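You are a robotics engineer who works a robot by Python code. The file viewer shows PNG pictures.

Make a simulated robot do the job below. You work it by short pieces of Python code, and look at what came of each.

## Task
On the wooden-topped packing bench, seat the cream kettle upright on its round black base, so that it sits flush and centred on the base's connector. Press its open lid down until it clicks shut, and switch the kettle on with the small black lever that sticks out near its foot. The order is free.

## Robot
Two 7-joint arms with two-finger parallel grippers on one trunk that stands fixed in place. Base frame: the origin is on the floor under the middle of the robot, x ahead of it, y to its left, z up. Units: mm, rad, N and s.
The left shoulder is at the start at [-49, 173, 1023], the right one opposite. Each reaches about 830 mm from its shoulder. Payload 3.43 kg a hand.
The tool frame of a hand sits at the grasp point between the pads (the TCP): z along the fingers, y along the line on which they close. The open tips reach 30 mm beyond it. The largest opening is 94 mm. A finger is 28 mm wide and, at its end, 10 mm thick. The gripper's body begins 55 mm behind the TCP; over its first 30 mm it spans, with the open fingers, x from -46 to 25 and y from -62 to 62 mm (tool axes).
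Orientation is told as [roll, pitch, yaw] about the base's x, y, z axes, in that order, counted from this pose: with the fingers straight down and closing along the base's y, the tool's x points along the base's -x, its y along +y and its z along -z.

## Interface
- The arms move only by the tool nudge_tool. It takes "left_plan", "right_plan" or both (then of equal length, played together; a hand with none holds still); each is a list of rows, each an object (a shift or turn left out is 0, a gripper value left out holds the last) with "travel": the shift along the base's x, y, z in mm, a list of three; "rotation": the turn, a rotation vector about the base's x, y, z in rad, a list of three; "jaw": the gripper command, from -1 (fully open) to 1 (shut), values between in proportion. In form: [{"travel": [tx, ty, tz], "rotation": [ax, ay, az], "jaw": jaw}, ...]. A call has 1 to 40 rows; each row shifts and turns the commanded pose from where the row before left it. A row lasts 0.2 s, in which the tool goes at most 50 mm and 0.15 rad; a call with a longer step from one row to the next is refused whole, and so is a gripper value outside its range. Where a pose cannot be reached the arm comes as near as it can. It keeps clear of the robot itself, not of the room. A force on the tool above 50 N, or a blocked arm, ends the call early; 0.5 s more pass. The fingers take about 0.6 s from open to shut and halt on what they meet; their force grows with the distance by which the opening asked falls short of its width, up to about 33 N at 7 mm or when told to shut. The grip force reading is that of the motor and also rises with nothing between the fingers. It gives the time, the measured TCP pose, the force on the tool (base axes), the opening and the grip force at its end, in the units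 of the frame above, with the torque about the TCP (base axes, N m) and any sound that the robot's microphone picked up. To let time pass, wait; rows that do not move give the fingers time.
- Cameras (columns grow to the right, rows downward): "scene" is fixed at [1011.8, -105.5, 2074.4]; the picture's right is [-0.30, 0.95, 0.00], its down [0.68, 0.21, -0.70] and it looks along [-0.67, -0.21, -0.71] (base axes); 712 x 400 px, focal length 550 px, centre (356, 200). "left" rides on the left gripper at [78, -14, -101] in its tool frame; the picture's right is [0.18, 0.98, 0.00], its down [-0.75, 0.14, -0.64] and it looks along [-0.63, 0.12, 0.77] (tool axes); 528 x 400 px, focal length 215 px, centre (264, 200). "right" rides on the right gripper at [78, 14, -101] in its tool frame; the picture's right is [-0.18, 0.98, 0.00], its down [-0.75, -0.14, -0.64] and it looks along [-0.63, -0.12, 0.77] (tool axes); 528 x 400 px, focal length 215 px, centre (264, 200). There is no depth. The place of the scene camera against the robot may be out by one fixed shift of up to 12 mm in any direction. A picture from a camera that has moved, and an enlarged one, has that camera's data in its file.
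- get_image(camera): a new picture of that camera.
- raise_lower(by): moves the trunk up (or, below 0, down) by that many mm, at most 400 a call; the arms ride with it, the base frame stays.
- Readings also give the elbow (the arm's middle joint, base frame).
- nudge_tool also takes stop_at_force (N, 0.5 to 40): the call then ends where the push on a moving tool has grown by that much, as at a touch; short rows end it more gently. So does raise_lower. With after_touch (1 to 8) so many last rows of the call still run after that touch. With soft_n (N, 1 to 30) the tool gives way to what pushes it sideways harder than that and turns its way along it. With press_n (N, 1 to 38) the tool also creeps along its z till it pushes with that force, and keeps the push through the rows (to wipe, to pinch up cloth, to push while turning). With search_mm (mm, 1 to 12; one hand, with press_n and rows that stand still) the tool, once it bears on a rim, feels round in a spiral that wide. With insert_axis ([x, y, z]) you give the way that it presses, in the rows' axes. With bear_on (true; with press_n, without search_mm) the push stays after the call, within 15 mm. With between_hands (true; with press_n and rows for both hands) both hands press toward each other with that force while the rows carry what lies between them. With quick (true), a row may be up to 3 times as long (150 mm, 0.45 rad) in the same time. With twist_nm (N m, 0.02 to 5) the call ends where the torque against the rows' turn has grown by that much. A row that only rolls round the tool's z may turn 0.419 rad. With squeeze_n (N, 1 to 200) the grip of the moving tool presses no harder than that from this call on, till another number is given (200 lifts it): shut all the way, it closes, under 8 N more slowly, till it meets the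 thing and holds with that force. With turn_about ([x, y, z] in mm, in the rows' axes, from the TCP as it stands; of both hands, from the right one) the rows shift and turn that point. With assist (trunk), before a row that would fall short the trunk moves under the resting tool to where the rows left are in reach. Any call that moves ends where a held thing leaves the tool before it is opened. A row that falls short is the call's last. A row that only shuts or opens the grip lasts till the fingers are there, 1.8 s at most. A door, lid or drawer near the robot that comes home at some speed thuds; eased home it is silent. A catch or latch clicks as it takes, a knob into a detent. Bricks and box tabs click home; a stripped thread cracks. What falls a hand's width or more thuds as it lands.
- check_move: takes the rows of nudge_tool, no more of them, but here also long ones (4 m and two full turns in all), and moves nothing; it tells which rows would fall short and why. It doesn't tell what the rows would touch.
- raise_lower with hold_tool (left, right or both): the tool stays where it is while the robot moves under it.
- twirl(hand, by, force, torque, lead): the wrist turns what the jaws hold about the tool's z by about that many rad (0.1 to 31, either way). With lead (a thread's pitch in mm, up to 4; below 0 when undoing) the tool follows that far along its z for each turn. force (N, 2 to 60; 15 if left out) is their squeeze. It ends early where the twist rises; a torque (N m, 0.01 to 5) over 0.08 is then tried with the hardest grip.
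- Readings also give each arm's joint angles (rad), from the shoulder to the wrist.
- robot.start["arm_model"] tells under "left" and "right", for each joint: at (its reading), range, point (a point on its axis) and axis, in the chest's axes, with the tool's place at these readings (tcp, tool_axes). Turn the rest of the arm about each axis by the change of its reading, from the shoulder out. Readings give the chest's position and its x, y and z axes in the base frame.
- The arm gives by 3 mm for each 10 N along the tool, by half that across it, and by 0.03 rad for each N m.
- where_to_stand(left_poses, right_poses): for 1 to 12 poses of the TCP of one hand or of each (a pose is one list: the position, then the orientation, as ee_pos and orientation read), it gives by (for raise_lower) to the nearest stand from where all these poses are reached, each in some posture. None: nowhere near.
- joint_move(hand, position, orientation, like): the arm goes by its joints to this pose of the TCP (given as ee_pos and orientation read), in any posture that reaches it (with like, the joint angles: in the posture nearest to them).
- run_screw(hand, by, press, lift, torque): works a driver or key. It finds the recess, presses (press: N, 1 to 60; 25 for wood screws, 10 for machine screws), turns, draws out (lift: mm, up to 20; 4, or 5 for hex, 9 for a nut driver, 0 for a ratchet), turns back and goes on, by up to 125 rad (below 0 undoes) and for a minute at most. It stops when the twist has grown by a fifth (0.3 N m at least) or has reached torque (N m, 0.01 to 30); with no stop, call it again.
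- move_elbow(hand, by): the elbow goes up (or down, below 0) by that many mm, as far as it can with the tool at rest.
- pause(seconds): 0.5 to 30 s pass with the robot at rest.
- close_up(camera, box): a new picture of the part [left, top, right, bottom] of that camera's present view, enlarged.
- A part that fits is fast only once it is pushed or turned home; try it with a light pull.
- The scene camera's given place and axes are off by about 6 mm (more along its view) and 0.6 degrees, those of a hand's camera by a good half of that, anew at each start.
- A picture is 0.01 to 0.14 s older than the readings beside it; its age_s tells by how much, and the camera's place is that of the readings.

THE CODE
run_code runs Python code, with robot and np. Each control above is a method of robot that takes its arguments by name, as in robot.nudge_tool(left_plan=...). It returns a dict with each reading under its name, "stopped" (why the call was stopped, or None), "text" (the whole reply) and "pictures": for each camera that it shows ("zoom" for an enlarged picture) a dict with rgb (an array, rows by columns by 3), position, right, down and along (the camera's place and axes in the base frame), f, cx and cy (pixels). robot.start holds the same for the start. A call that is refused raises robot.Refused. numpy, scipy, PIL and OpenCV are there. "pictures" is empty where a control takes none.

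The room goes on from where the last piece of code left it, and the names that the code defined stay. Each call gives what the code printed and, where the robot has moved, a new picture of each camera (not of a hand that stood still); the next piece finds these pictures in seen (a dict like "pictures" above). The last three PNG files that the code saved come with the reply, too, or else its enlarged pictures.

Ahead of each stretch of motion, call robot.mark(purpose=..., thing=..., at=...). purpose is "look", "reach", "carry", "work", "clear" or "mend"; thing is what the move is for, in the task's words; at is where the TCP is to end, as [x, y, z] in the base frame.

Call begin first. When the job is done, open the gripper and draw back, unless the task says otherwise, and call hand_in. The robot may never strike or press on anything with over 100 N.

Request:
begin()

```text
The code runs in /workdir/runs/start0.
t: 0.0
left_ee_pos: [296.9, -9.8, 1267.1]
left_orientation: [0.002, 0.001, 0.0]
left_wrist_force: [-0.6, -0.5, -0.1]
left_torque: [-0.01, 0.0, -0.01]
left_grip_width: 94.0
left_grip_force: 0.1
left_joint angles: [-1.201, 0.494, -0.67, 0.838, -0.066, 1.99, 0.532]
left_elbow: [70.6, 116.7, 1318.9]
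right_ee_pos: [217.2, -291.8, 1265.5]
right_orientation: [0.001, -0.002, -0.001]
right_wrist_force: [0.7, -0.6, 0.3]
right_torque: [0.02, -0.01, -0.02]
right_grip_width: 94.1
right_grip_force: 0.1
right_joint angles: [0.461, -0.258, 0.461, 1.314, -0.248, 1.915, -0.129]
right_elbow: [-47.3, -248.3, 1341.5]
trunk travel left (down, up): [-298.0, 37.0]
chest position: [-78.7, 0.1, 1026.3]
chest axes: [[0.9921, 0.0, -0.1251], [0.0, 1.0, 0.0], [0.1251, 0.0, 0.9921]]
at 0 s; pictures: scene, right, left
```

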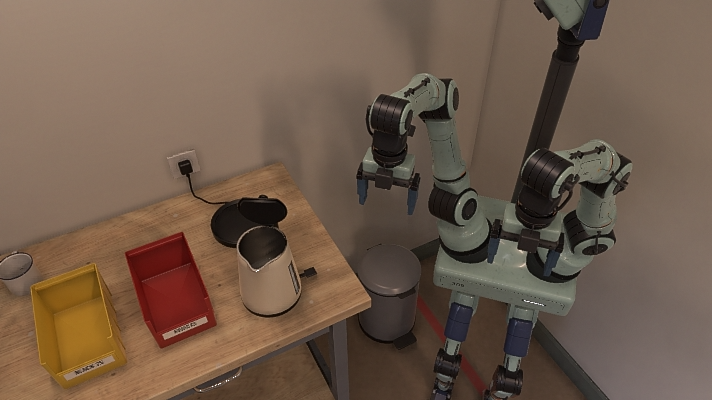

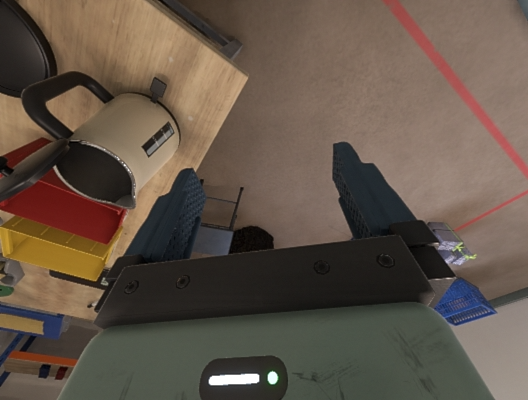

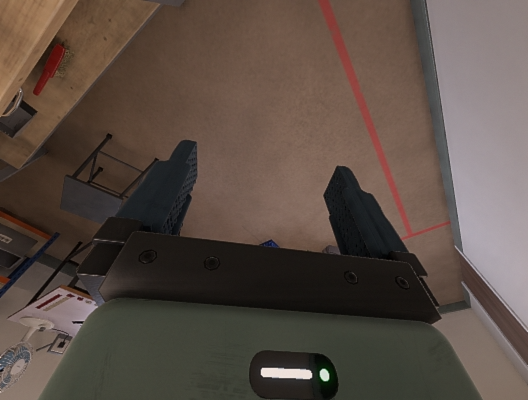

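```python
import json
from PIL import Image
print({k:v for k,v in robot.start.items() if k not in('pictures','text')})
for c,p in robot.start['pictures'].items(): print(c,{k:v for k,v in p.items() if k!='rgb'})
z1=robot.close_up(camera='scene',box=[190,180,350,330]); print(z1['text'])
z2=robot.close_up(camera='right',box=[0,0,220,220]); print(z2['text'])
for z in (z1,z2): print({k:(v if k!='rgb' else v.shape) for k,v in z['pictures']['zoom'].items()})
```

```text
{'stopped': None, 't': 0.0, 'left_ee_pos': [296.9, -9.8, 1267.1], 'left_orientation': [0.002, 0.001, 0.0], 'left_wrist_force': [-0.6, -0.5, -0.1], 'left_torque': [-0.01, 0.0, -0.01], 'left_grip_width': 94.0, 'left_grip_force': 0.1, 'left_joint angles': [-1.201, 0.494, -0.67, 0.838, -0.066, 1.99, 0.532], 'left_elbow': [70.6, 116.7, 1318.9], 'right_ee_pos': [217.2, -291.8, 1265.5], 'right_orientation': [0.001, -0.002, -0.001], 'right_wrist_force': [0.7, -0.6, 0.3], 'right_torque': [0.02, -0.01, -0.02], 'right_grip_width': 94.1, 'right_grip_force': 0.1, 'right_joint angles': [0.461, -0.258, 0.461, 1.314, -0.248, 1.915, -0.129], 'right_elbow': [-47.3, -248.3, 1341.5], 'trunk travel left (down, up)': [-298.0, 37.0], 'chest position': [-78.7, 0.1, 1026.3], 'chest axes': [[0.9921, 0.0, -0.1251], [0.0, 1.0, 0.0], [0.1251, 0.0, 0.9921]], 'arm_model': {'left': {'at': [-1.20148, 0.4948, -0.67073, 0.83758, -0.06702, 1.98933, 0.53215], 'range': [[-2.25147, 2.25147], [-1.46608, 2.05949], [-2.56563, 2.56563], [0.03491, 2.56563], [-2.86234, 2.86234], [-2.00713, 2.00713], [-3.00197, 3.00197]], 'point': [[30.0, 119.2, -148.5], [30.0, 173.4, 0.0], [46.6, 162.4, 94.7], [114.7, 118.1, 308.2], [169.0, 83.4, 386.7], [316.8, -10.4, 488.3], [325.6, -10.4, 418.8]], 'axis': [[0.0, 0.3429, 0.9394], [0.9326, 0.339, -0.1238], [-0.1714, 0.1142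, -0.9786], [0.5331, 0.846, 0.0054], [-0.7303, 0.4634, -0.5019], [0.5033, 0.8618, 0.0633], [-0.1252, 0.0003, 0.9921]], 'slides': [False, False, False, False, False, False, False], 'tcp': [342.5, -10.5, 284.9], 'tool_axes': [[-0.9921, -0.0001, -0.1252], [0.0, 1.0, -0.0003], [0.1252, -0.0003, -0.9921]]}, 'right': {'at': [0.46164, -0.25796, 0.46077, 1.31476, -0.24714, 1.9148, -0.1295], 'range': [[-2.25147, 2.25147], [-1.46608, 2.05949], [-2.56563, 2.56563], [0.03491, 2.56563], [-2.86234, 2.86234], [-2.00713, 2.00713], [-3.00197, 3.00197]], 'point': [[30.0, -119.2, -148.5], [30.0, -173.4, 0.0], [7.9, -195.2, 91.6], [-9.1, -248.3, 313.2], [58.5, -267.0, 386.7], [237.4, -291.6, 478.1], [246.1, -291.6, 408.7]], 'axis': [[0.0, 0.3429, -0.9394], [0.4454, 0.8411, 0.307], [-0.2284, -0.2248, 0.9473], [0.014, 0.9721, 0.2341], [0.8839, -0.1215, 0.4516], [0.1279, 0.9916, 0.0164], [0.1254, 0.0002, -0.9921]], 'slides': [False, False, False, False, False, False, False], 'tcp': [263.1, -291.5, 274.7], 'tool_axes': [[-0.9921, -0.0002, -0.1254], [-0.0002, 1.0, 0.0002], [0.1254, 0.0002, -0.9921]]}}}
scene {'position': array([1011.8, -105.5, 2074.4]), 'right': array([-0.298 ,  0.9546,  0.    ]), 'down': array([ 0.6773,  0.2114, -0.7047]), 'along': array([-0.6727, -0.21  , -0.7095]), 'f': 549.5, 'cx': 356.0, 'cy': 200.0, 'age_s': 0.045}
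right {'position': array([ 140.5, -276.7, 1366.4]), 'right': array([0.1837, 0.9829, 0.0012]), 'down': array([ 0.7545, -0.1418,  0.6407]), 'along': array([ 0.63  , -0.1168, -0.7677]), 'f': 214.8, 'cx': 264.0, 'cy': 200.0, 'age_s': 0.015}
left {'position': array([ 220.1,  -24.4, 1366.9]), 'right': array([-1.842e-01,  9.829e-01,  4.000e-04]), 'down': array([0.7543, 0.1411, 0.6411]), 'along': array([ 0.6302,  0.1184, -0.7674]), 'f': 214.8, 'cx': 264.0, 'cy': 200.0, 'age_s': 0.044}
2.67 times; it has an f, cx and cy of its own
1.82 times; it has an f, cx and cy of its own
{'position': array([1011.8, -105.5, 2074.4]), 'right': array([-0.298 ,  0.9546,  0.    ]), 'down': array([ 0.6773,  0.2114, -0.7047]), 'along': array([-0.6727, -0.21  , -0.7095]), 'f': 1465.3, 'cx': 585.3, 'cy': 53.3, 'age_s': 0.045, 'rgb': (400, 712, 3)}
{'position': array([ 140.5, -276.7, 1366.4]), 'right': array([0.1837, 0.9829, 0.0012]), 'down': array([ 0.7545, -0.1418,  0.6407]), 'along': array([ 0.63  , -0.1168, -0.7677]), 'f': 390.6, 'cx': 480.0, 'cy': 363.6, 'age_s': 0.015, 'rgb': (400, 528, 3)}
at 0 s; pictures: 002_zoom.png, 003_zoom.png
```

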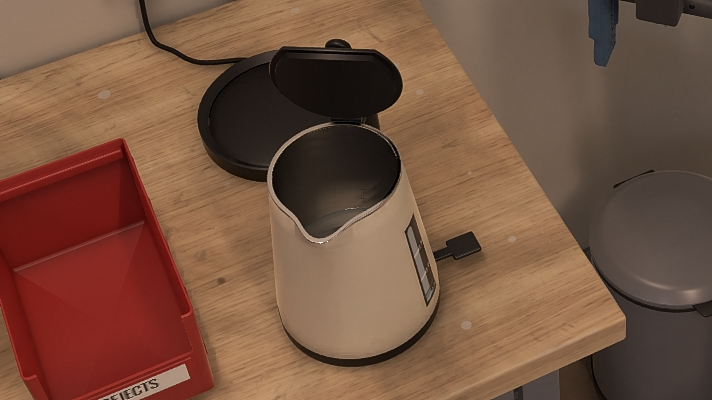

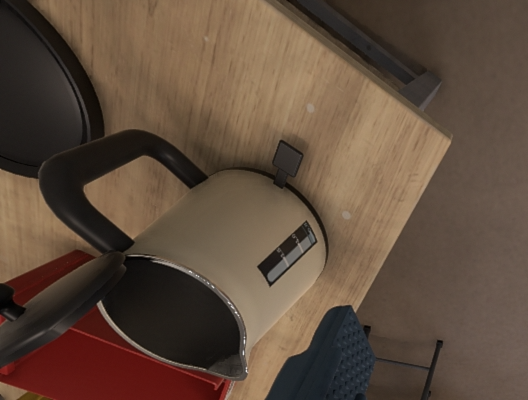

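```python
import cv2
def ray(p,u,v):
    d=p['along']+p['right']*(u-p['cx'])/p['f']+p['down']*(v-p['cy'])/p['f']
    return np.array(p['position'],float),d/np.linalg.norm(d)
def tri(*obs):
    A=np.zeros((3,3));b=np.zeros(3);rs=[]
    for p,u,v in obs:
        o,d=ray(p,u,v);M=np.eye(3)-np.outer(d,d);A+=M;b+=M@o;rs.append((o,M))
    x=np.linalg.solve(A,b)
    return x.round(1),[round(float(np.linalg.norm(M@(x-o))),1) for o,M in rs]
def onz(p,u,v,z):
    o,d=ray(p,u,v);return (o+d*(z-o[2])/d[2]).round(1)
def proj(p,X):
    X=np.atleast_2d(X)-p['position'];z=X@p['along']
    return np.c_[p['cx']+p['f']*(X@p['right'])/z,p['cy']+p['f']*(X@p['down'])/z]
def zoom(cam,box): return robot.close_up(camera=cam,box=box)['pictures']['zoom']
def save(p,name,s=2,gamma=1.0,grid=False):
    im=np.array(p['rgb']).astype(np.float32)/255
    im=(im**gamma*255).astype(np.uint8)
    im=cv2.resize(im,None,fx=s,fy=s,interpolation=cv2.INTER_CUBIC)
    Image.fromarray(im).save(name)
    q=dict(p);q['rgb']=im;q['f']=p['f']*s;q['cx']=p['cx']*s;q['cy']=p['cy']*s
    return q
S1=save(zoom('scene',[200,185,320,260]),'a.png',2,0.6)
S2=save(zoom('scene',[220,220,380,325]),'b.png',2,0.8)
R1=save(zoom('right',[0,10,270,215]),'c.png',2,0.7)
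```

```text
at 0 s; pictures: a.png, b.png, c.png
```

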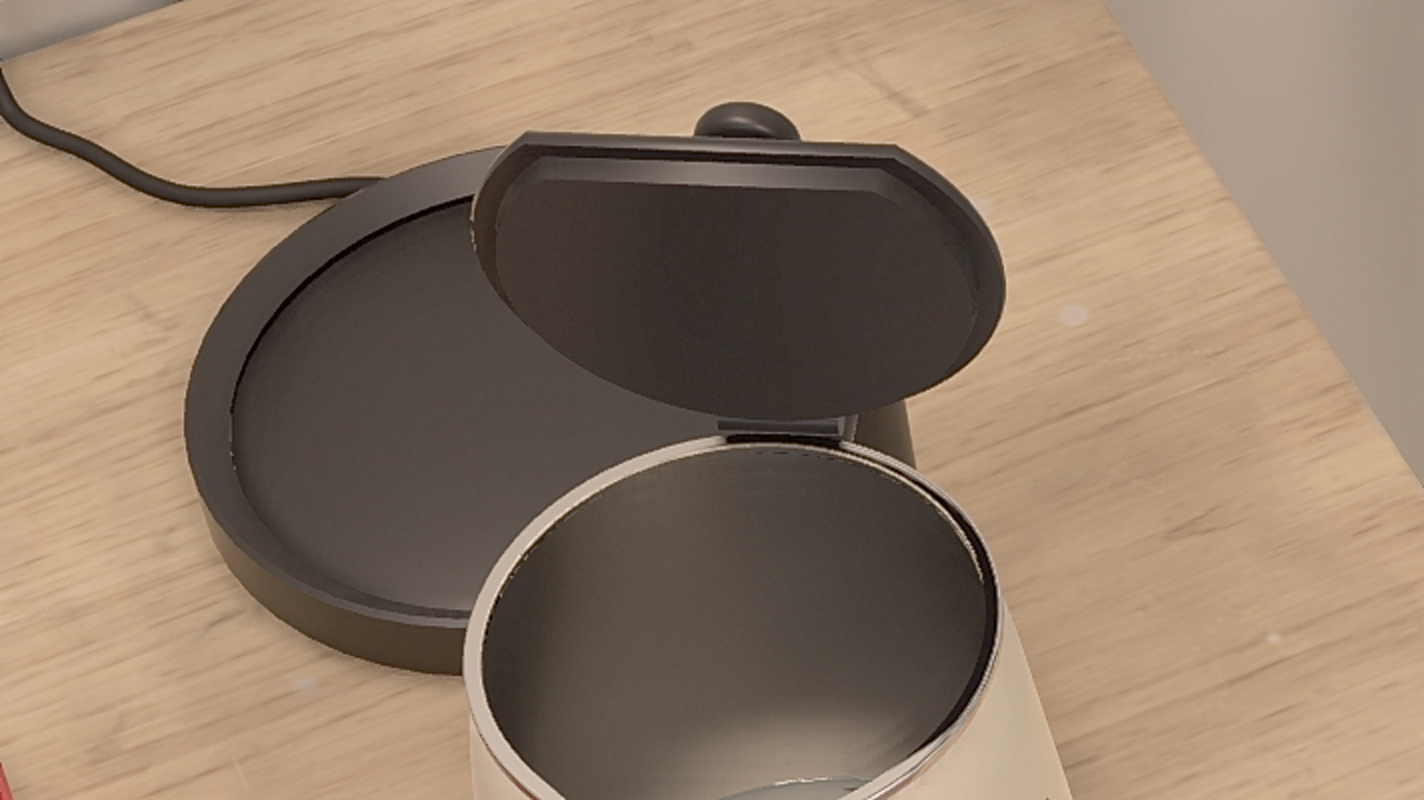

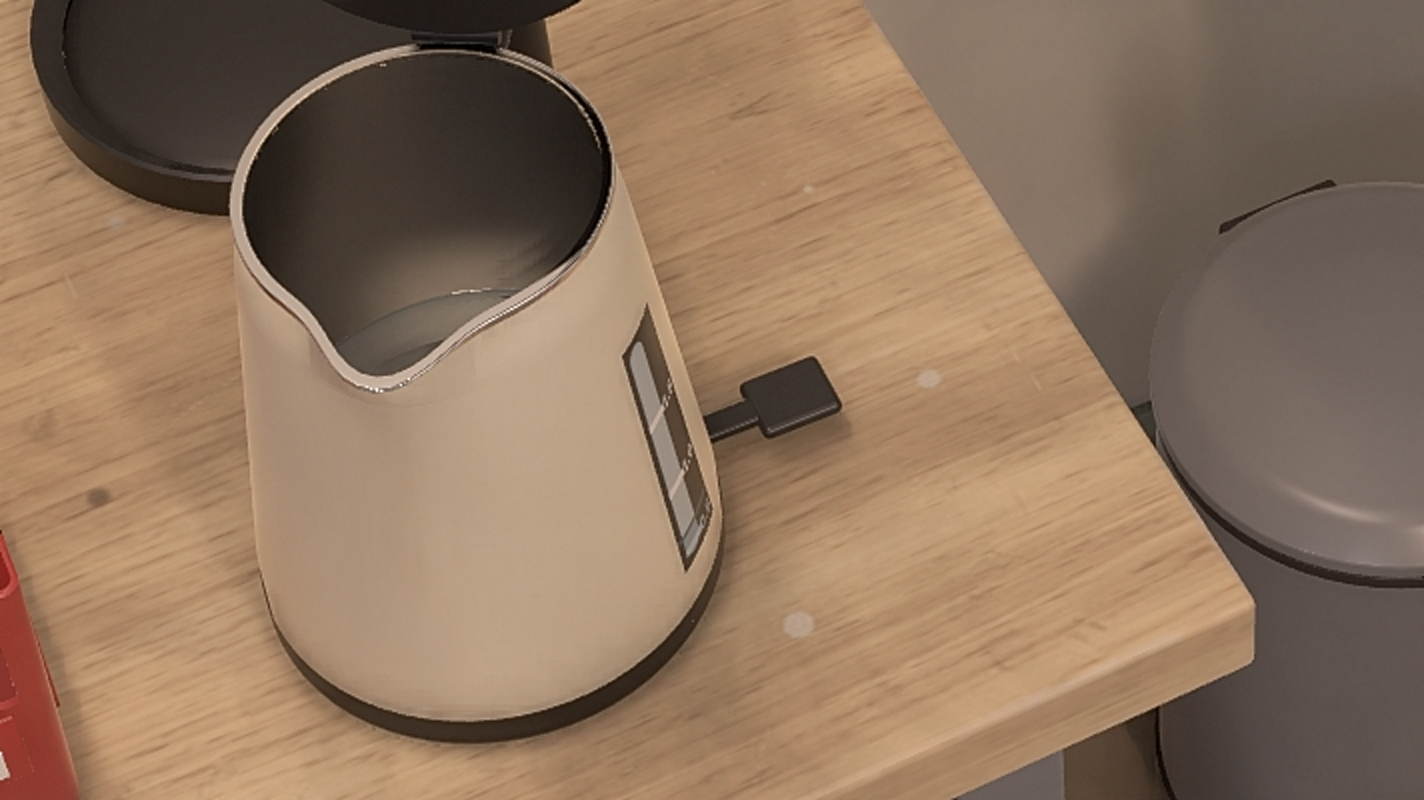

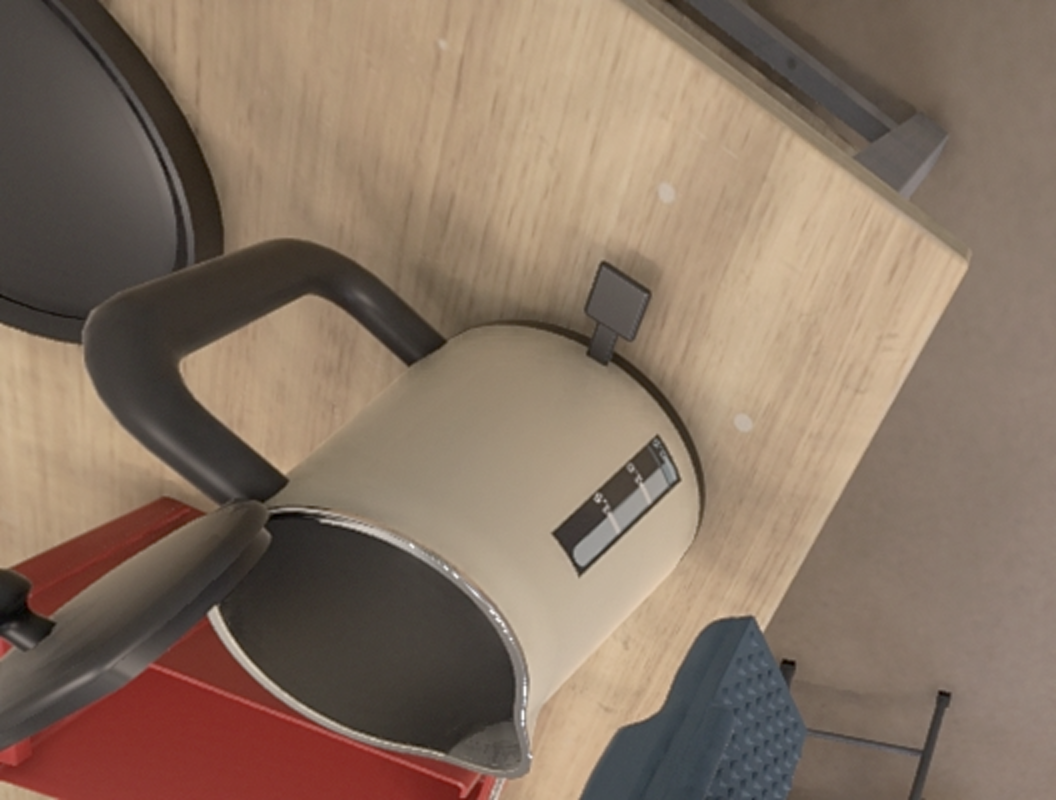

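```python
pairs={'spot1':((929,379),(666,193)),'spot2':((798,624),(743,423)),'spot3':((808,189),(443,45)),'corner':((1253,602),(967,262)),
'levA':((815,355),(604,262)),'levB':((843,405),(651,293)),'levC':((770,436),(632,340)),'levD':((740,385),(585,310)),
'spout':((380,390),(526,774)),'winTL':((623,357),(580,576)),'winTR':((647,304),(552,534)),'winBL':((686,573),(681,481))}
for k,(a,b) in pairs.items(): print(k,tri((S2,*a),(R1,*b)))
R2=save(zoom('right',[0,0,132,100]),'a.png',2,0.6)
R3=save(zoom('right',[0,60,185,200]),'b.png',2,0.6)
```

```text
spot1 (array([ 163.6, -452.2,  891.6]), [4.6, 4.6])
spot2 (array([ 272.9, -460.5,  889.2]), [4.4, 4.4])
spot3 (array([  96.1, -521.8,  894.8]), [3.8, 3.8])
corner (array([ 218.1, -317.9,  886.2]), [5.3, 5.3])
levA (array([ 182.7, -485.5,  915.6]), [3.6, 3.6])
levB (array([ 199.2, -469.8,  914.3]), [4.2, 4.2])
levC (array([ 217.6, -489.9,  912.3]), [4.3, 4.3])
levD (array([ 200.6, -506.7,  912.5]), [3.5, 3.5])
spout (array([ 351.5, -548.8, 1080.3]), [1.8, 1.8])
winTL (array([ 283.9, -504.4, 1031.1]), [2.8, 2.8])
winTR (array([ 262.7, -504.8, 1032.3]), [2.9, 2.9])
winBL (array([ 286.5, -492.4,  924.2]), [4.3, 4.3])
at 0 s; pictures: a.png, b.png
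```

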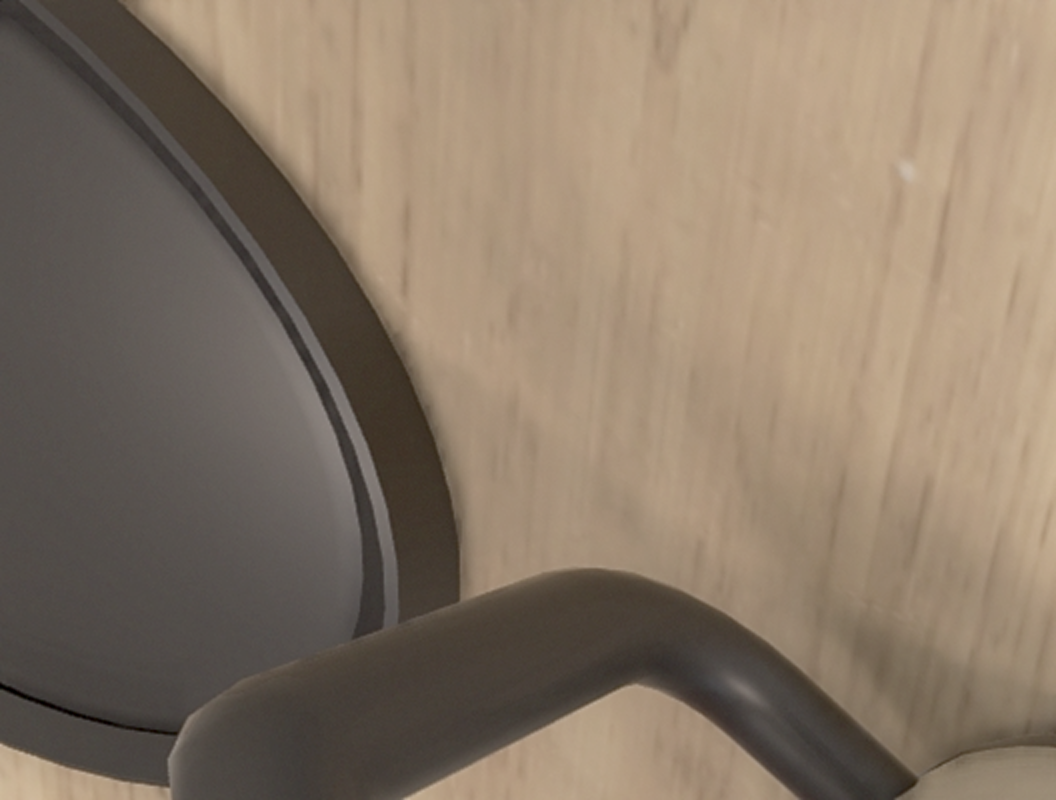

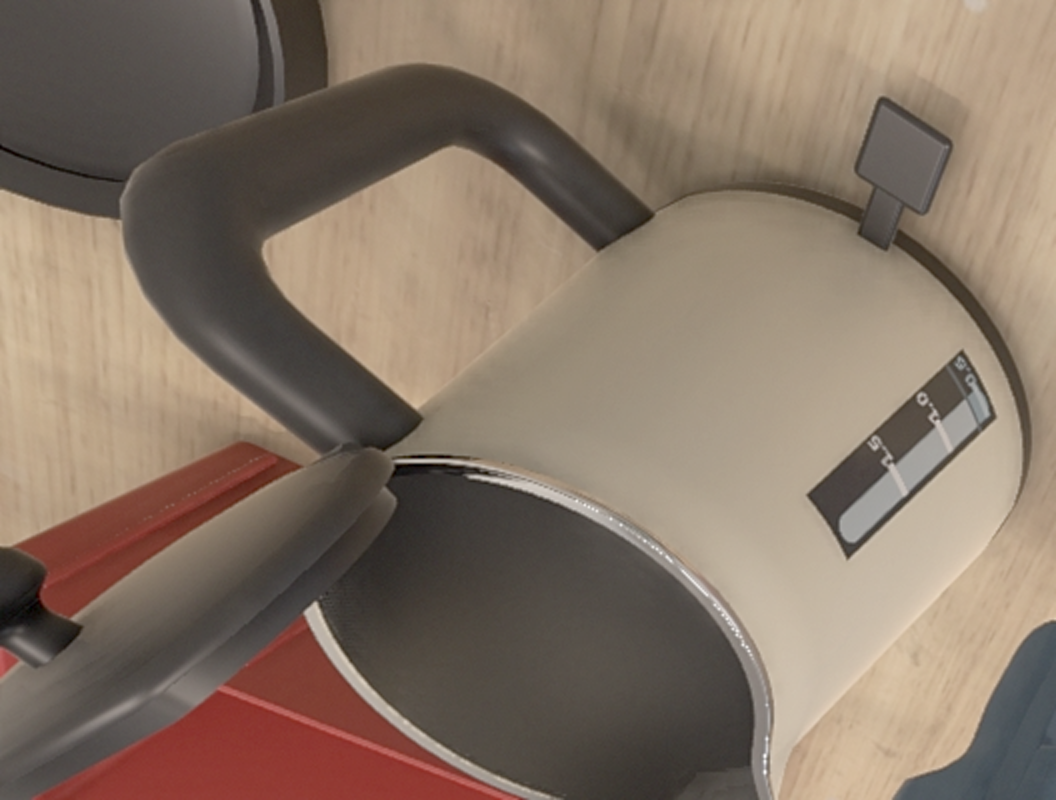

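```python
from scipy.optimize import least_squares
from scipy.spatial.transform import Rotation as Rot
def circ(P):
    P=np.array(P)[:,:2]
    r=least_squares(lambda x:np.linalg.norm(P-x[:2],axis=1)-x[2],[*P.mean(0),70])
    return r.x.round(1),np.abs(r.fun).max().round(1)
rimS=[(230,205),(245,150),(290,97),(350,60),(410,44),(520,52),(570,83),(605,130),(615,175),(598,235),(240,250)]
rimR=[(290,505),(350,515),(420,545),(480,597),(515,650),(208,618),(240,670),(290,712),(350,742)]
for z in (1070,1075,1080,1085):
    print('rim',z,circ([onz(S2,*q,z) for q in rimS]),circ([onz(R1,*q,z) for q in rimR]))
botS=[(275,632),(310,685),(380,728),(470,743),(560,728),(640,688),(695,625),(720,570)]
botR=[(500,321),(560,327),(630,361),(675,410),(699,460),(705,500)]
for z in (886,890,894):
    print('bot',z,circ([onz(S2,*q,z) for q in botS]),circ([onz(R1,*q,z) for q in botR]))
baseS=[(495,146),(400,173),(300,230),(220,310),(185,405),(200,490),(260,565),(350,612),(450,629)]
baseSb=[(215,545),(260,605),(340,652),(450,675)]
baseRb=[(135,5),(230,100),(330,235),(410,375),(450,480),(460,580)]
baseRt=[(60,5),(160,120),(270,265),(360,440),(397,560),(5,745),(80,773),(160,787)]
for z in (905,910,915):
    print('base top',z,circ([onz(S1,*q,z) for q in baseS]),circ([onz(R2,*q,z) for q in baseRt]))
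print('base bot',circ([onz(S1,*q,890) for q in baseSb]),circ([onz(R2,*q,890) for q in baseRb]))
sc=robot.start['pictures']['scene']
for n,q in dict(c1=(281,163),c2=(370,299),back=(0,254),front=(130,400)).items(): print(n,onz(sc,*q,890))
```

```text
rim 1070 (array([ 267.8, -572.4,   59.8]), np.float64(0.8)) (array([ 281.1, -585.6,   62.2]), np.float64(2.1))
rim 1075 (array([ 271.5, -570. ,   59.5]), np.float64(0.8)) (array([ 278.7, -580.4,   61.1]), np.float64(2.0))
rim 1080 (array([ 275.2, -567.7,   59.2]), np.float64(0.8)) (array([ 276.3, -575.2,   60.1]), np.float64(2.0))
rim 1085 (array([ 278.9, -565.4,   58.9]), np.float64(0.8)) (array([ 274. , -570. ,   59.1]), np.float64(2.0))
bot 886 (array([ 273.6, -567.5,   78.5]), np.float64(0.5)) (array([ 277.2, -576. ,   77.1]), np.float64(0.6))
bot 890 (array([ 276.1, -566. ,   78.3]), np.float64(0.5)) (array([ 276.1, -573.6,   76.6]), np.float64(0.6))
bot 894 (array([ 278.6, -564.4,   78. ]), np.float64(0.5)) (array([ 275. , -571.1,   75.9]), np.float64(0.6))
base top 905 (array([  79.9, -741. ,   90.1]), np.float64(0.9)) (array([  80. , -753.4,   91.4]), np.float64(1.2))
base top 910 (array([  83.9, -738.3,   89.7]), np.float64(0.9)) (array([  80.7, -748.3,   90.4]), np.float64(1.2))
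base top 915 (array([  87.9, -735.6,   89.3]), np.float64(0.8)) (array([  81.4, -743.1,   89.4]), np.float64(1.1))
base bot (array([  87.1, -741. ,   85.9]), np.float64(0.1)) (array([  81.1, -749.6,   91.9]), np.float64(0.5))
c1 [-200.5 -739.7  890. ]
c2 [ 221.3 -314.5  890. ]
back [  383.6 -1333.9   890. ]
front [ 639.5 -750.   890. ]
at 0 s; pictures: none, as the robot has not moved
```

```python
K=np.array([276,-573.,0])
print('hinge',tri((S1,780,428),(R3,350,452)))
print('hinge z1085',onz(S1,720,426,1086),onz(S1,840,428,1086))
print('spout S',onz(S2,380,390,1081),'R',onz(R1,526,774,1081))
def onplane(p,u,v,P0,n):
    o,d=ray(p,u,v);return o+d*((P0-o)@n)/(d@n)
for ang in (15,18):
    a=np.radians(ang);s=np.array([np.cos(a),np.sin(a),0]);n=np.array([-np.sin(a),np.cos(a),0])
    print(ang)
    for q in [(375,440),(290,370),(215,290),(190,215),(280,165),(370,125),(450,103),(520,135),(570,175),(628,232)]:
        X=onplane(R3,*q,K,n);print(' handle',q,round((X-K)@s,1),round(X[2],1))
    for nm,p,q in [('lidtop',S1,(710,142)),('knob',S1,(747,125)),('knobfoot',R3,(60,645)),('knob',R3,(0,585))]:
        X=onplane(p,*q,K+(np.array([0,6,0]) if p is S1 else 0),n);print(nm,round((X-K)@s,1),round(X[2],1))
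print('lid corner',tri((S1,897,152),(R3,165,705)))
G1=save(zoom('scene',[330,135,450,225]),'a.png',2,0.6)
G2=save(zoom('right',[300,120,480,270]),'b.png',2,0.6)
R4=save(zoom('right',[0,110,140,215]),'c.png',2,0.6)
```

```text
hinge (array([ 214.4, -583.8, 1076.5]), [0.7, 0.7])
hinge z1085 [ 224.9 -593.2 1086. ] [ 217.4 -566.9 1086. ]
spout S [ 353.1 -546.6 1081. ] R [ 351.2 -550.5 1081. ]
15
 handle (375, 440) -61.6 1062.4
 handle (290, 370) -82.5 1063.8
 handle (215, 290) -102.7 1060.7
 handle (190, 215) -117.9 1048.6
 handle (280, 165) -121.9 1015.1
 handle (370, 125) -124.3 978.8
 handle (450, 103) -123.7 945.5
 handle (520, 135) -110.7 930.1
 handle (570, 175) -96.3 924.3
 handle (628, 232) -75.8 921.2
lidtop -44.5 1187.9
knob -75.1 1162.6
knobfoot -58.8 1156.1
knob -72.0 1152.9
18
 handle (375, 440) -61.8 1059.3
 handle (290, 370) -83.0 1059.7
 handle (215, 290) -103.7 1055.6
 handle (190, 215) -119.3 1042.4
 handle (280, 165) -123.4 1008.0
 handle (370, 125) -125.9 970.8
 handle (450, 103) -125.3 936.9
 handle (520, 135) -111.8 922.2
 handle (570, 175) -97.1 917.4
 handle (628, 232) -76.1 915.6
lidtop -54.4 1177.7
knob -92.5 1145.0
knobfoot -58.9 1154.1
knob -72.3 1150.4
lid corner (array([ 222.1, -539.2, 1186. ]), [1.3, 1.3])
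at 0 s; pictures: a.png, b.png, c.png
```

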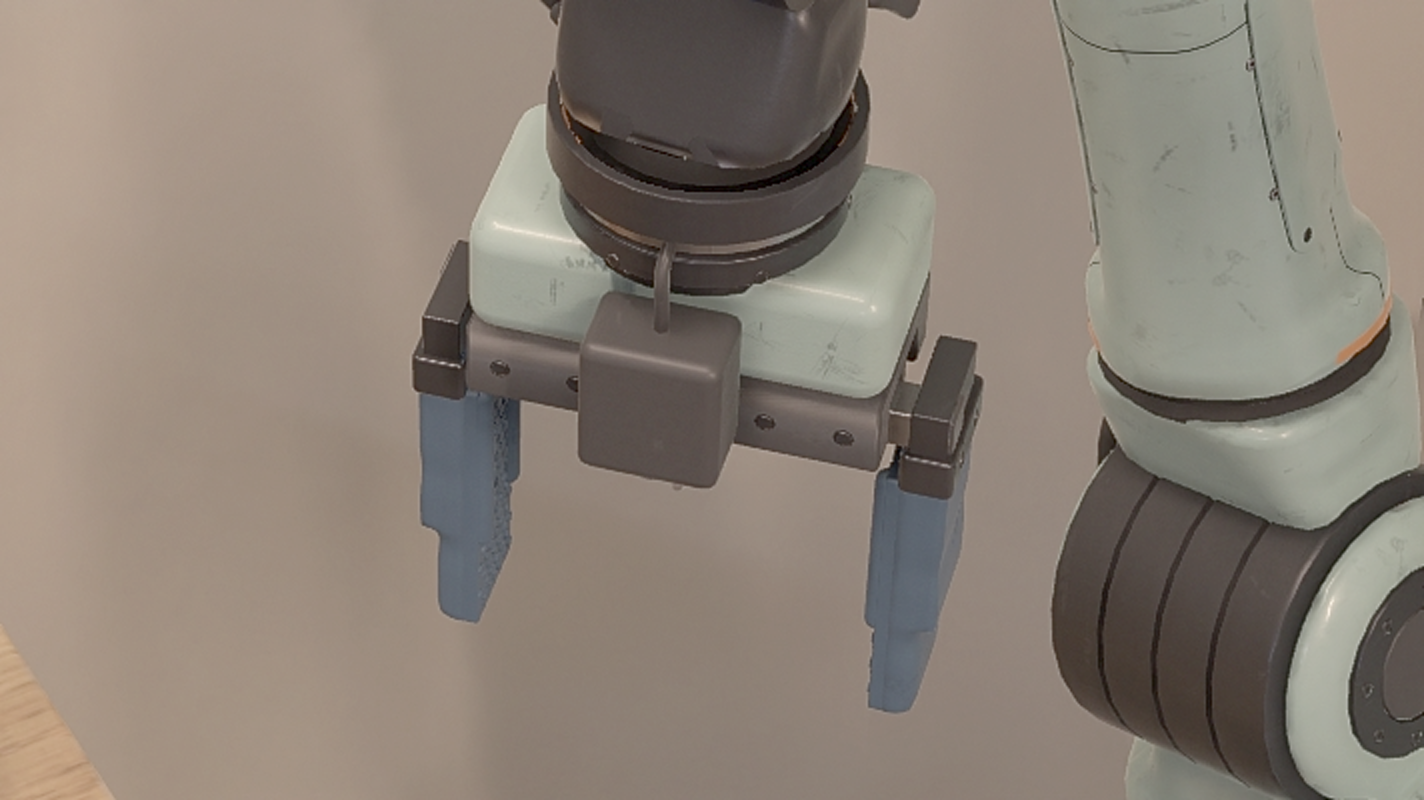

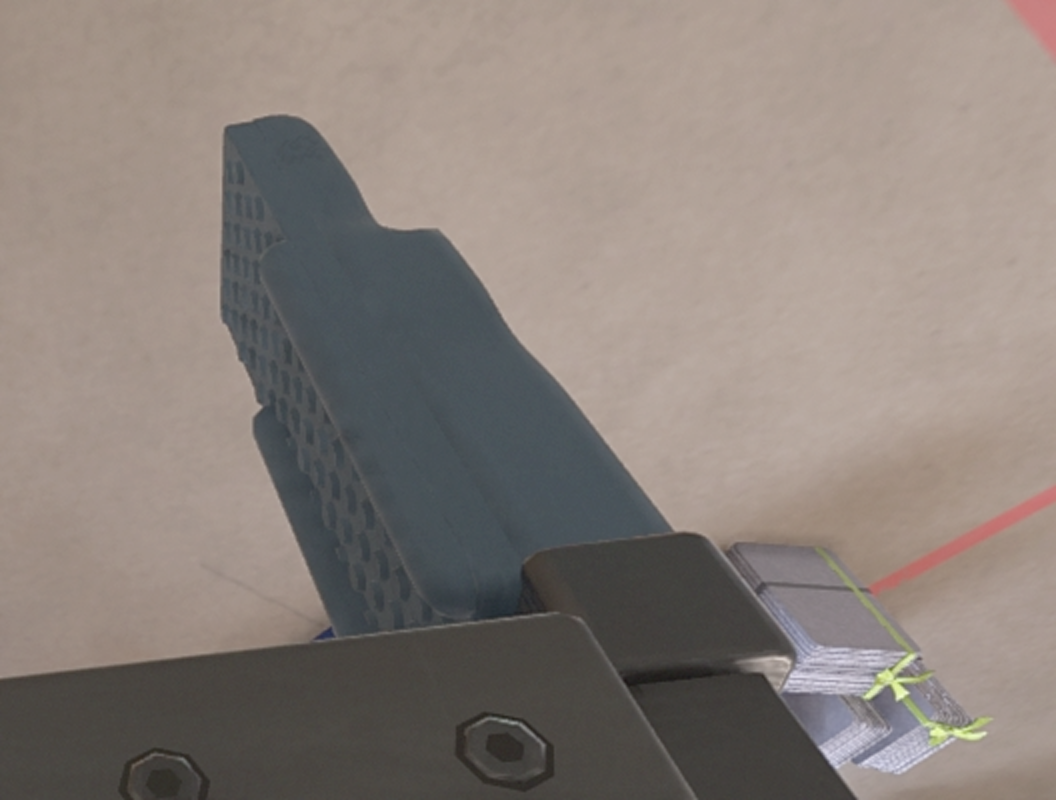

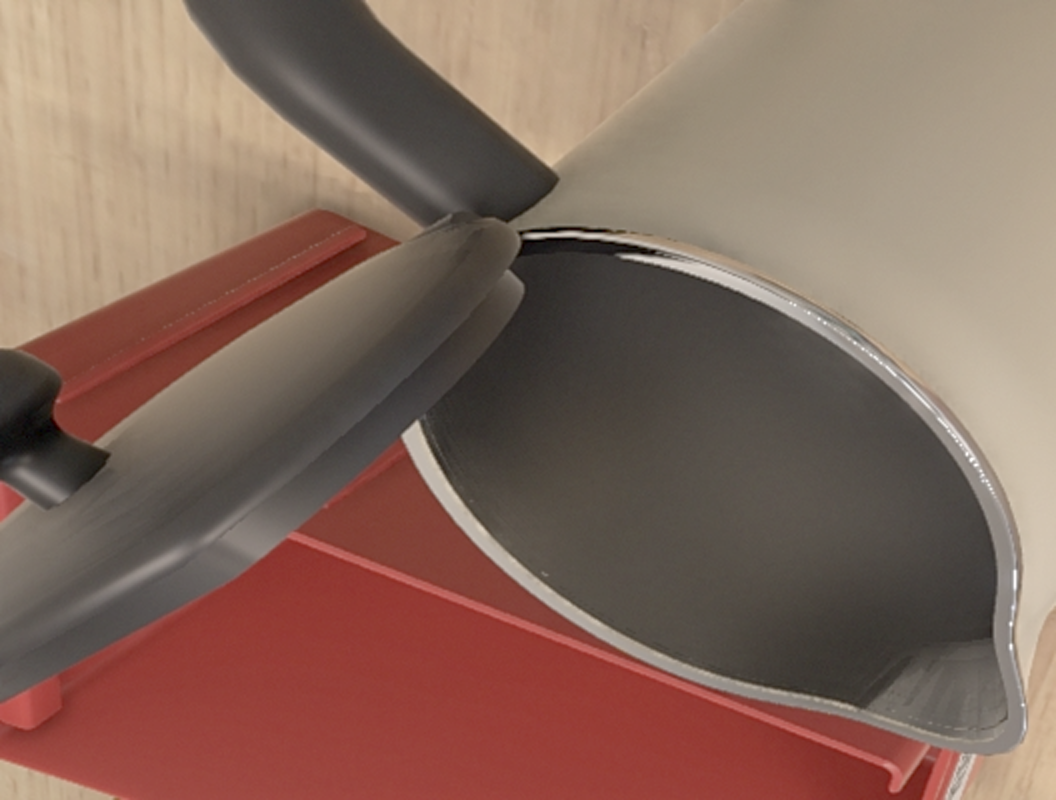

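```python
R0=np.diag([-1.,1,-1])
def Rof(o): return Rot.from_euler('xyz',o)
state=dict(robot.start)
def show(r):
    global state
    state.update({k:v for k,v in r.items() if k not in('pictures',)})
    print(r['text'] if len(r['text'])<50 else '\n'.join(l for l in r['text'].split('\n') if not l.startswith('left_') and not l.startswith('chest axes')))
def cur(): return np.array(state['right_ee_pos'],float),Rof(state['right_orientation'])
def rows_from(P,Rs,jaw=None):
    rows=[]
    for i in range(1,len(P)):
        r={'travel':[float(x) for x in P[i]-P[i-1]],'rotation':[float(x) for x in (Rs[i]*Rs[i-1].inv()).as_rotvec()]}
        if jaw is not None:
            j=jaw[i-1] if hasattr(jaw,'__len__') else jaw
            if j is not None: r['jaw']=float(j)
        rows.append(r)
    return rows
def path(ctrl,R1_=None,step=35,rstep=0.11,p0=None,r0=None,ease=True):
    # Bezier from the present pose through control points
    a,b=cur();p0=a if p0 is None else p0;r0=b if r0 is None else r0
    C=np.array([p0]+[np.array(c,float) for c in ctrl]);R1_=r0 if R1_ is None else R1_
    t=np.linspace(0,1,400)[:,None,None];Q=np.repeat(C[None],400,0)
    while Q.shape[1]>1: Q=Q[:,:-1]*(1-t)+Q[:,1:]*t
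    Q=Q[:,0];L=np.r_[0,np.cumsum(np.linalg.norm(np.diff(Q,axis=0),axis=1))]
    rv=(R1_*r0.inv()).as_rotvec();k=1.3 if ease else 1
    n=max(2,int(np.ceil(k*max(L[-1]/step,np.linalg.norm(rv)/rstep))))
    u=np.linspace(0,1,n+1)
    if ease: u=0.5*u+0.5*(1-np.cos(np.pi*u))/2
    P=np.array([np.interp(u*L[-1],L,Q[:,i]) for i in range(3)]).T
    return P,[Rot.from_rotvec(rv*x)*r0 for x in u]
yaw=np.radians(15);K=np.array([276,-571.,0])
def kp(r,lat,z,K_=None,y=None):
    K_=K if K_ is None else K_;y=yaw if y is None else y
    return np.array([K_[0]+r*np.cos(y)-lat*np.sin(y),K_[1]+r*np.sin(y)+lat*np.cos(y),z])
B=np.array([82,-744.,0]);y2=np.radians(-55)
poses=[[*kp(-115,0,1205),0,0,yaw],[*kp(35,0,1120),0,0,yaw],[*kp(-84,0,1047),0,0,yaw],[*kp(-84,0,1110,B,y2),0,0,y2],[*kp(-84,0,1065,B,y2),0,0,y2],[*kp(115,0,955,B,y2+np.radians(117)),0,-0.4,y2+np.radians(117-180)]]
poses=[[float(x) for x in p] for p in poses]
print(np.round(poses,2))
print(robot.where_to_stand(right_poses=poses)['text'])
P=[cur()[0]]+[np.array(p[:3]) for p in poses];Rs=[cur()[1]]+[Rof(p[3:]) for p in poses]
print(robot.check_move(right_plan=rows_from(P,Rs))['text'])
# finger outline in tool axes
p,r=cur();Rt=r.as_matrix()@R0
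for q in [(225,125),(221,318),(283,240),(262,262),(255,420),(272,405),(430,600)]:
    X=onplane(G2,*q,p+Rt[:,1]*47,Rt[:,1]);print(q,(Rt.T@(X-p)).round(1))
for n,q,z in [('bin fr bottom',(216,325),890),('bin back top',(182,233),990),('bin back top',(182,233),1010)]: print(n,onz(sc,*q,z))
```

```text
[[ 1.6492e+02 -6.0076e+02  1.2050e+03  0.0000e+00  0.0000e+00  2.6000e-01]
 [ 3.0981e+02 -5.6194e+02  1.1200e+03  0.0000e+00  0.0000e+00  2.6000e-01]
 [ 1.9486e+02 -5.9274e+02  1.0470e+03  0.0000e+00  0.0000e+00  2.6000e-01]
 [ 3.3820e+01 -6.7519e+02  1.1100e+03  0.0000e+00  0.0000e+00 -9.6000e-01]
 [ 3.3820e+01 -6.7519e+02  1.0650e+03  0.0000e+00  0.0000e+00 -9.6000e-01]
 [ 1.3599e+02 -6.4246e+02  9.5500e+02  0.0000e+00 -4.0000e-01 -2.0600e+00]]
by: None
every row is in reach
(225, 125) [10.7 47.  25.2]
(221, 318) [-17.1  47.   25.1]
(283, 240) [ 9.4 47.   1.2]
(262, 262) [ 2.4 47.   8. ]
(255, 420) [-20.4  47.    7.8]
(272, 405) [-12.9  47.    1.6]
(430, 600) [  1.4  47.  -40.6]
bin fr bottom [ 409.  -657.1  890. ]
bin back top [ 236.3 -826.1  990. ]
bin back top [ 250.6 -812.8 1010. ]
at 0 s; pictures: scene
```

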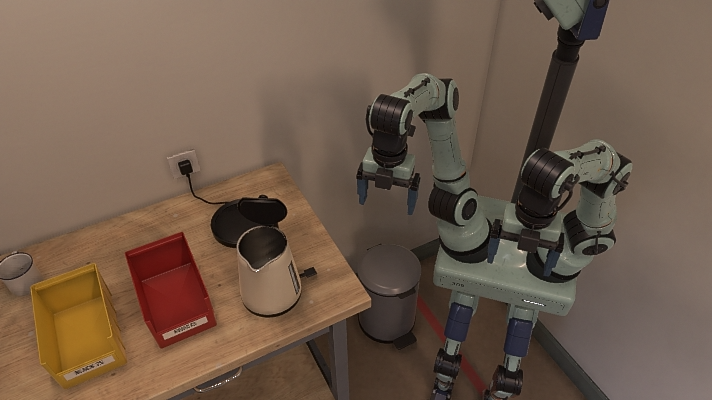

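```python
np.set_printoptions(suppress=True,precision=3)
for p in poses: print(np.round(p,2),robot.where_to_stand(right_poses=[p])['text'])
P,Rs=path([kp(-105,150,1240),kp(-112,0,1203)],Rof([0,0,yaw]),step=42)
print(len(P));print(robot.check_move(right_plan=rows_from(P,Rs,1))['text'])
```

```text
[ 164.92 -600.76 1205.      0.      0.      0.26] by: None
[ 309.81 -561.94 1120.      0.      0.      0.26] by: None
[ 194.86 -592.74 1047.      0.      0.      0.26] by: 0.0
[  33.82 -675.19 1110.      0.      0.     -0.96] by: 0.0
[  33.82 -675.19 1065.      0.      0.     -0.96] by: 0.0
[ 135.99 -642.46  955.      0.     -0.4    -2.06] by: 0.0
12
every row is in reach
at 0 s; pictures: scene
```

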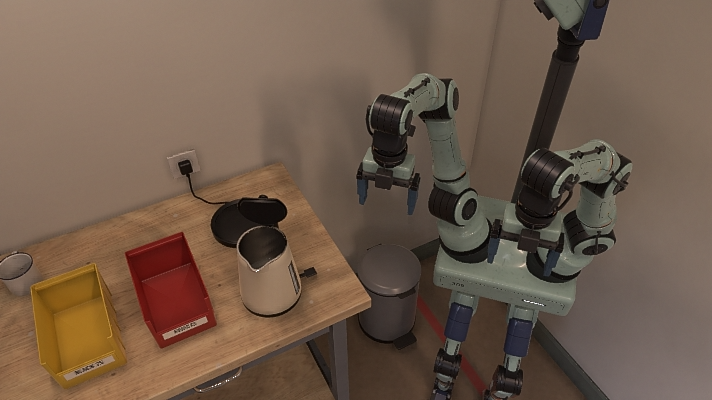

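```python
Rl=Rot.from_euler('z',yaw)*Rot.from_euler('y',-np.radians(25))*Rot.from_euler('x',-np.radians(13))
def tz(R): return R.apply([0,0,-1.])
print(tz(Rl))
def lidtip(th,a,h0=8,H=(-61,1083)):
    t=np.radians(th);h=h0+14*abs(np.sin(t-np.radians(25)))
    return kp(H[0]+a*np.cos(t)-h*np.sin(t),0,H[1]+a*np.sin(t)+h*np.cos(t))
pre=kp(-100,0,1178)-30*tz(Rl)
P,Rs=path([kp(-110,150,1240),pre],Rl,step=42)
arc=[lidtip(t,100)-30*tz(Rl) for t in range(80,-1,-10)]
chk=robot.check_move(right_plan=rows_from(list(P)+arc,Rs+[Rl]*len(arc),1))['text'];print(chk)
if 'every row' in chk:
    robot.mark(purpose='reach',thing='kettle lid',at=pre.tolist())
    show(robot.nudge_tool(right_plan=rows_from(P,Rs,1)))
    print(pre,Rl.as_euler('xyz'))
```

```text
[ 0.456 -0.111 -0.883]
every row is in reach
t: 2.6
right_ee_pos: [165.7, -593.6, 1206.0]
right_orientation: [-0.227, -0.431, 0.265]
right_wrist_force: [-0.1, -0.1, -0.7]
right_torque: [0.01, -0.02, 0.01]
right_grip_width: 0.0
right_grip_force: 23.5
right_joint angles: [0.229, -0.148, -0.834, 1.192, 0.222, 1.381, -1.381]
right_elbow: [-42.7, -303.7, 1321.8]
right joints allow a turn about the tool's z of: [4.363, -2.269]
trunk travel left (down, up): [-298.0, 37.0]
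chest position: [-78.7, 0.2, 1026.3]
[ 165.728 -593.561 1204.492] [-0.227 -0.436  0.262]
at 3 s; pictures: scene, right
```

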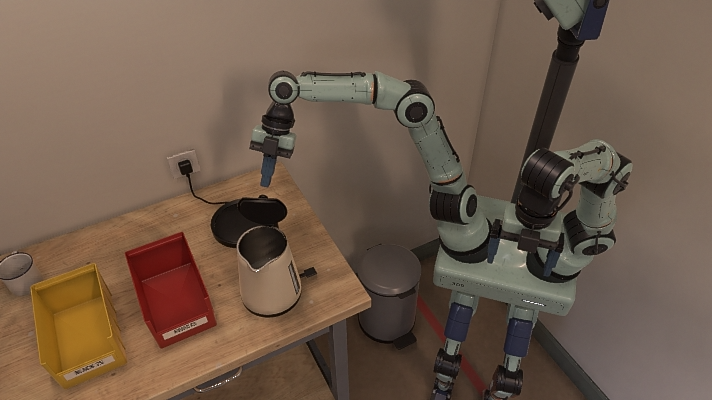

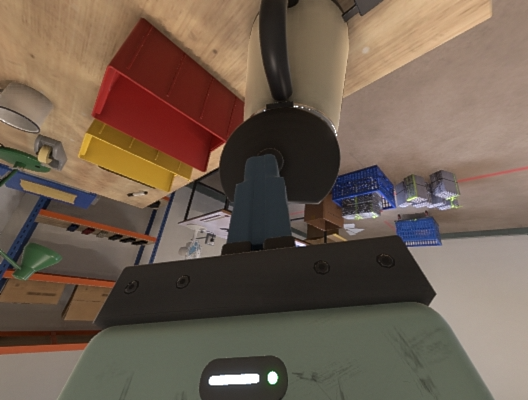

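```python
T1=save(zoom('right',[160,0,430,215]),'a.png',2,0.6)
T2=save(zoom('right',[330,0,528,150]),'b.png',2,0.8)
S3=save(zoom('scene',[205,145,335,235]),'c.png',2,0.6)
p,r=cur();Rt=r.as_matrix()@R0;pose1=(p,r)
tips=np.array([p+Rt@np.array([x,y,30]) for x in(-14,14) for y in (-10,10)])
print(proj(S3,tips),proj(T1,tips))
print(proj(T1,[kp(-61,0,1083),kp(-45,0,1188),kp(-82,0,1063),kp(-118,0,1049),[272.9,-460.5,890]]))
```

```text
[[597.35  357.381]
 [671.792 375.475]
 [618.492 323.515]
 [691.429 341.275]] [[386.368 692.07 ]
 [485.241 676.957]
 [354.339 567.503]
 [465.065 548.428]]
[[498.247 406.229]
 [474.112 777.119]
 [491.506 288.342]
 [470.354 106.47 ]
 [814.518 201.132]]
at 3 s; pictures: a.png, b.png, c.png
```

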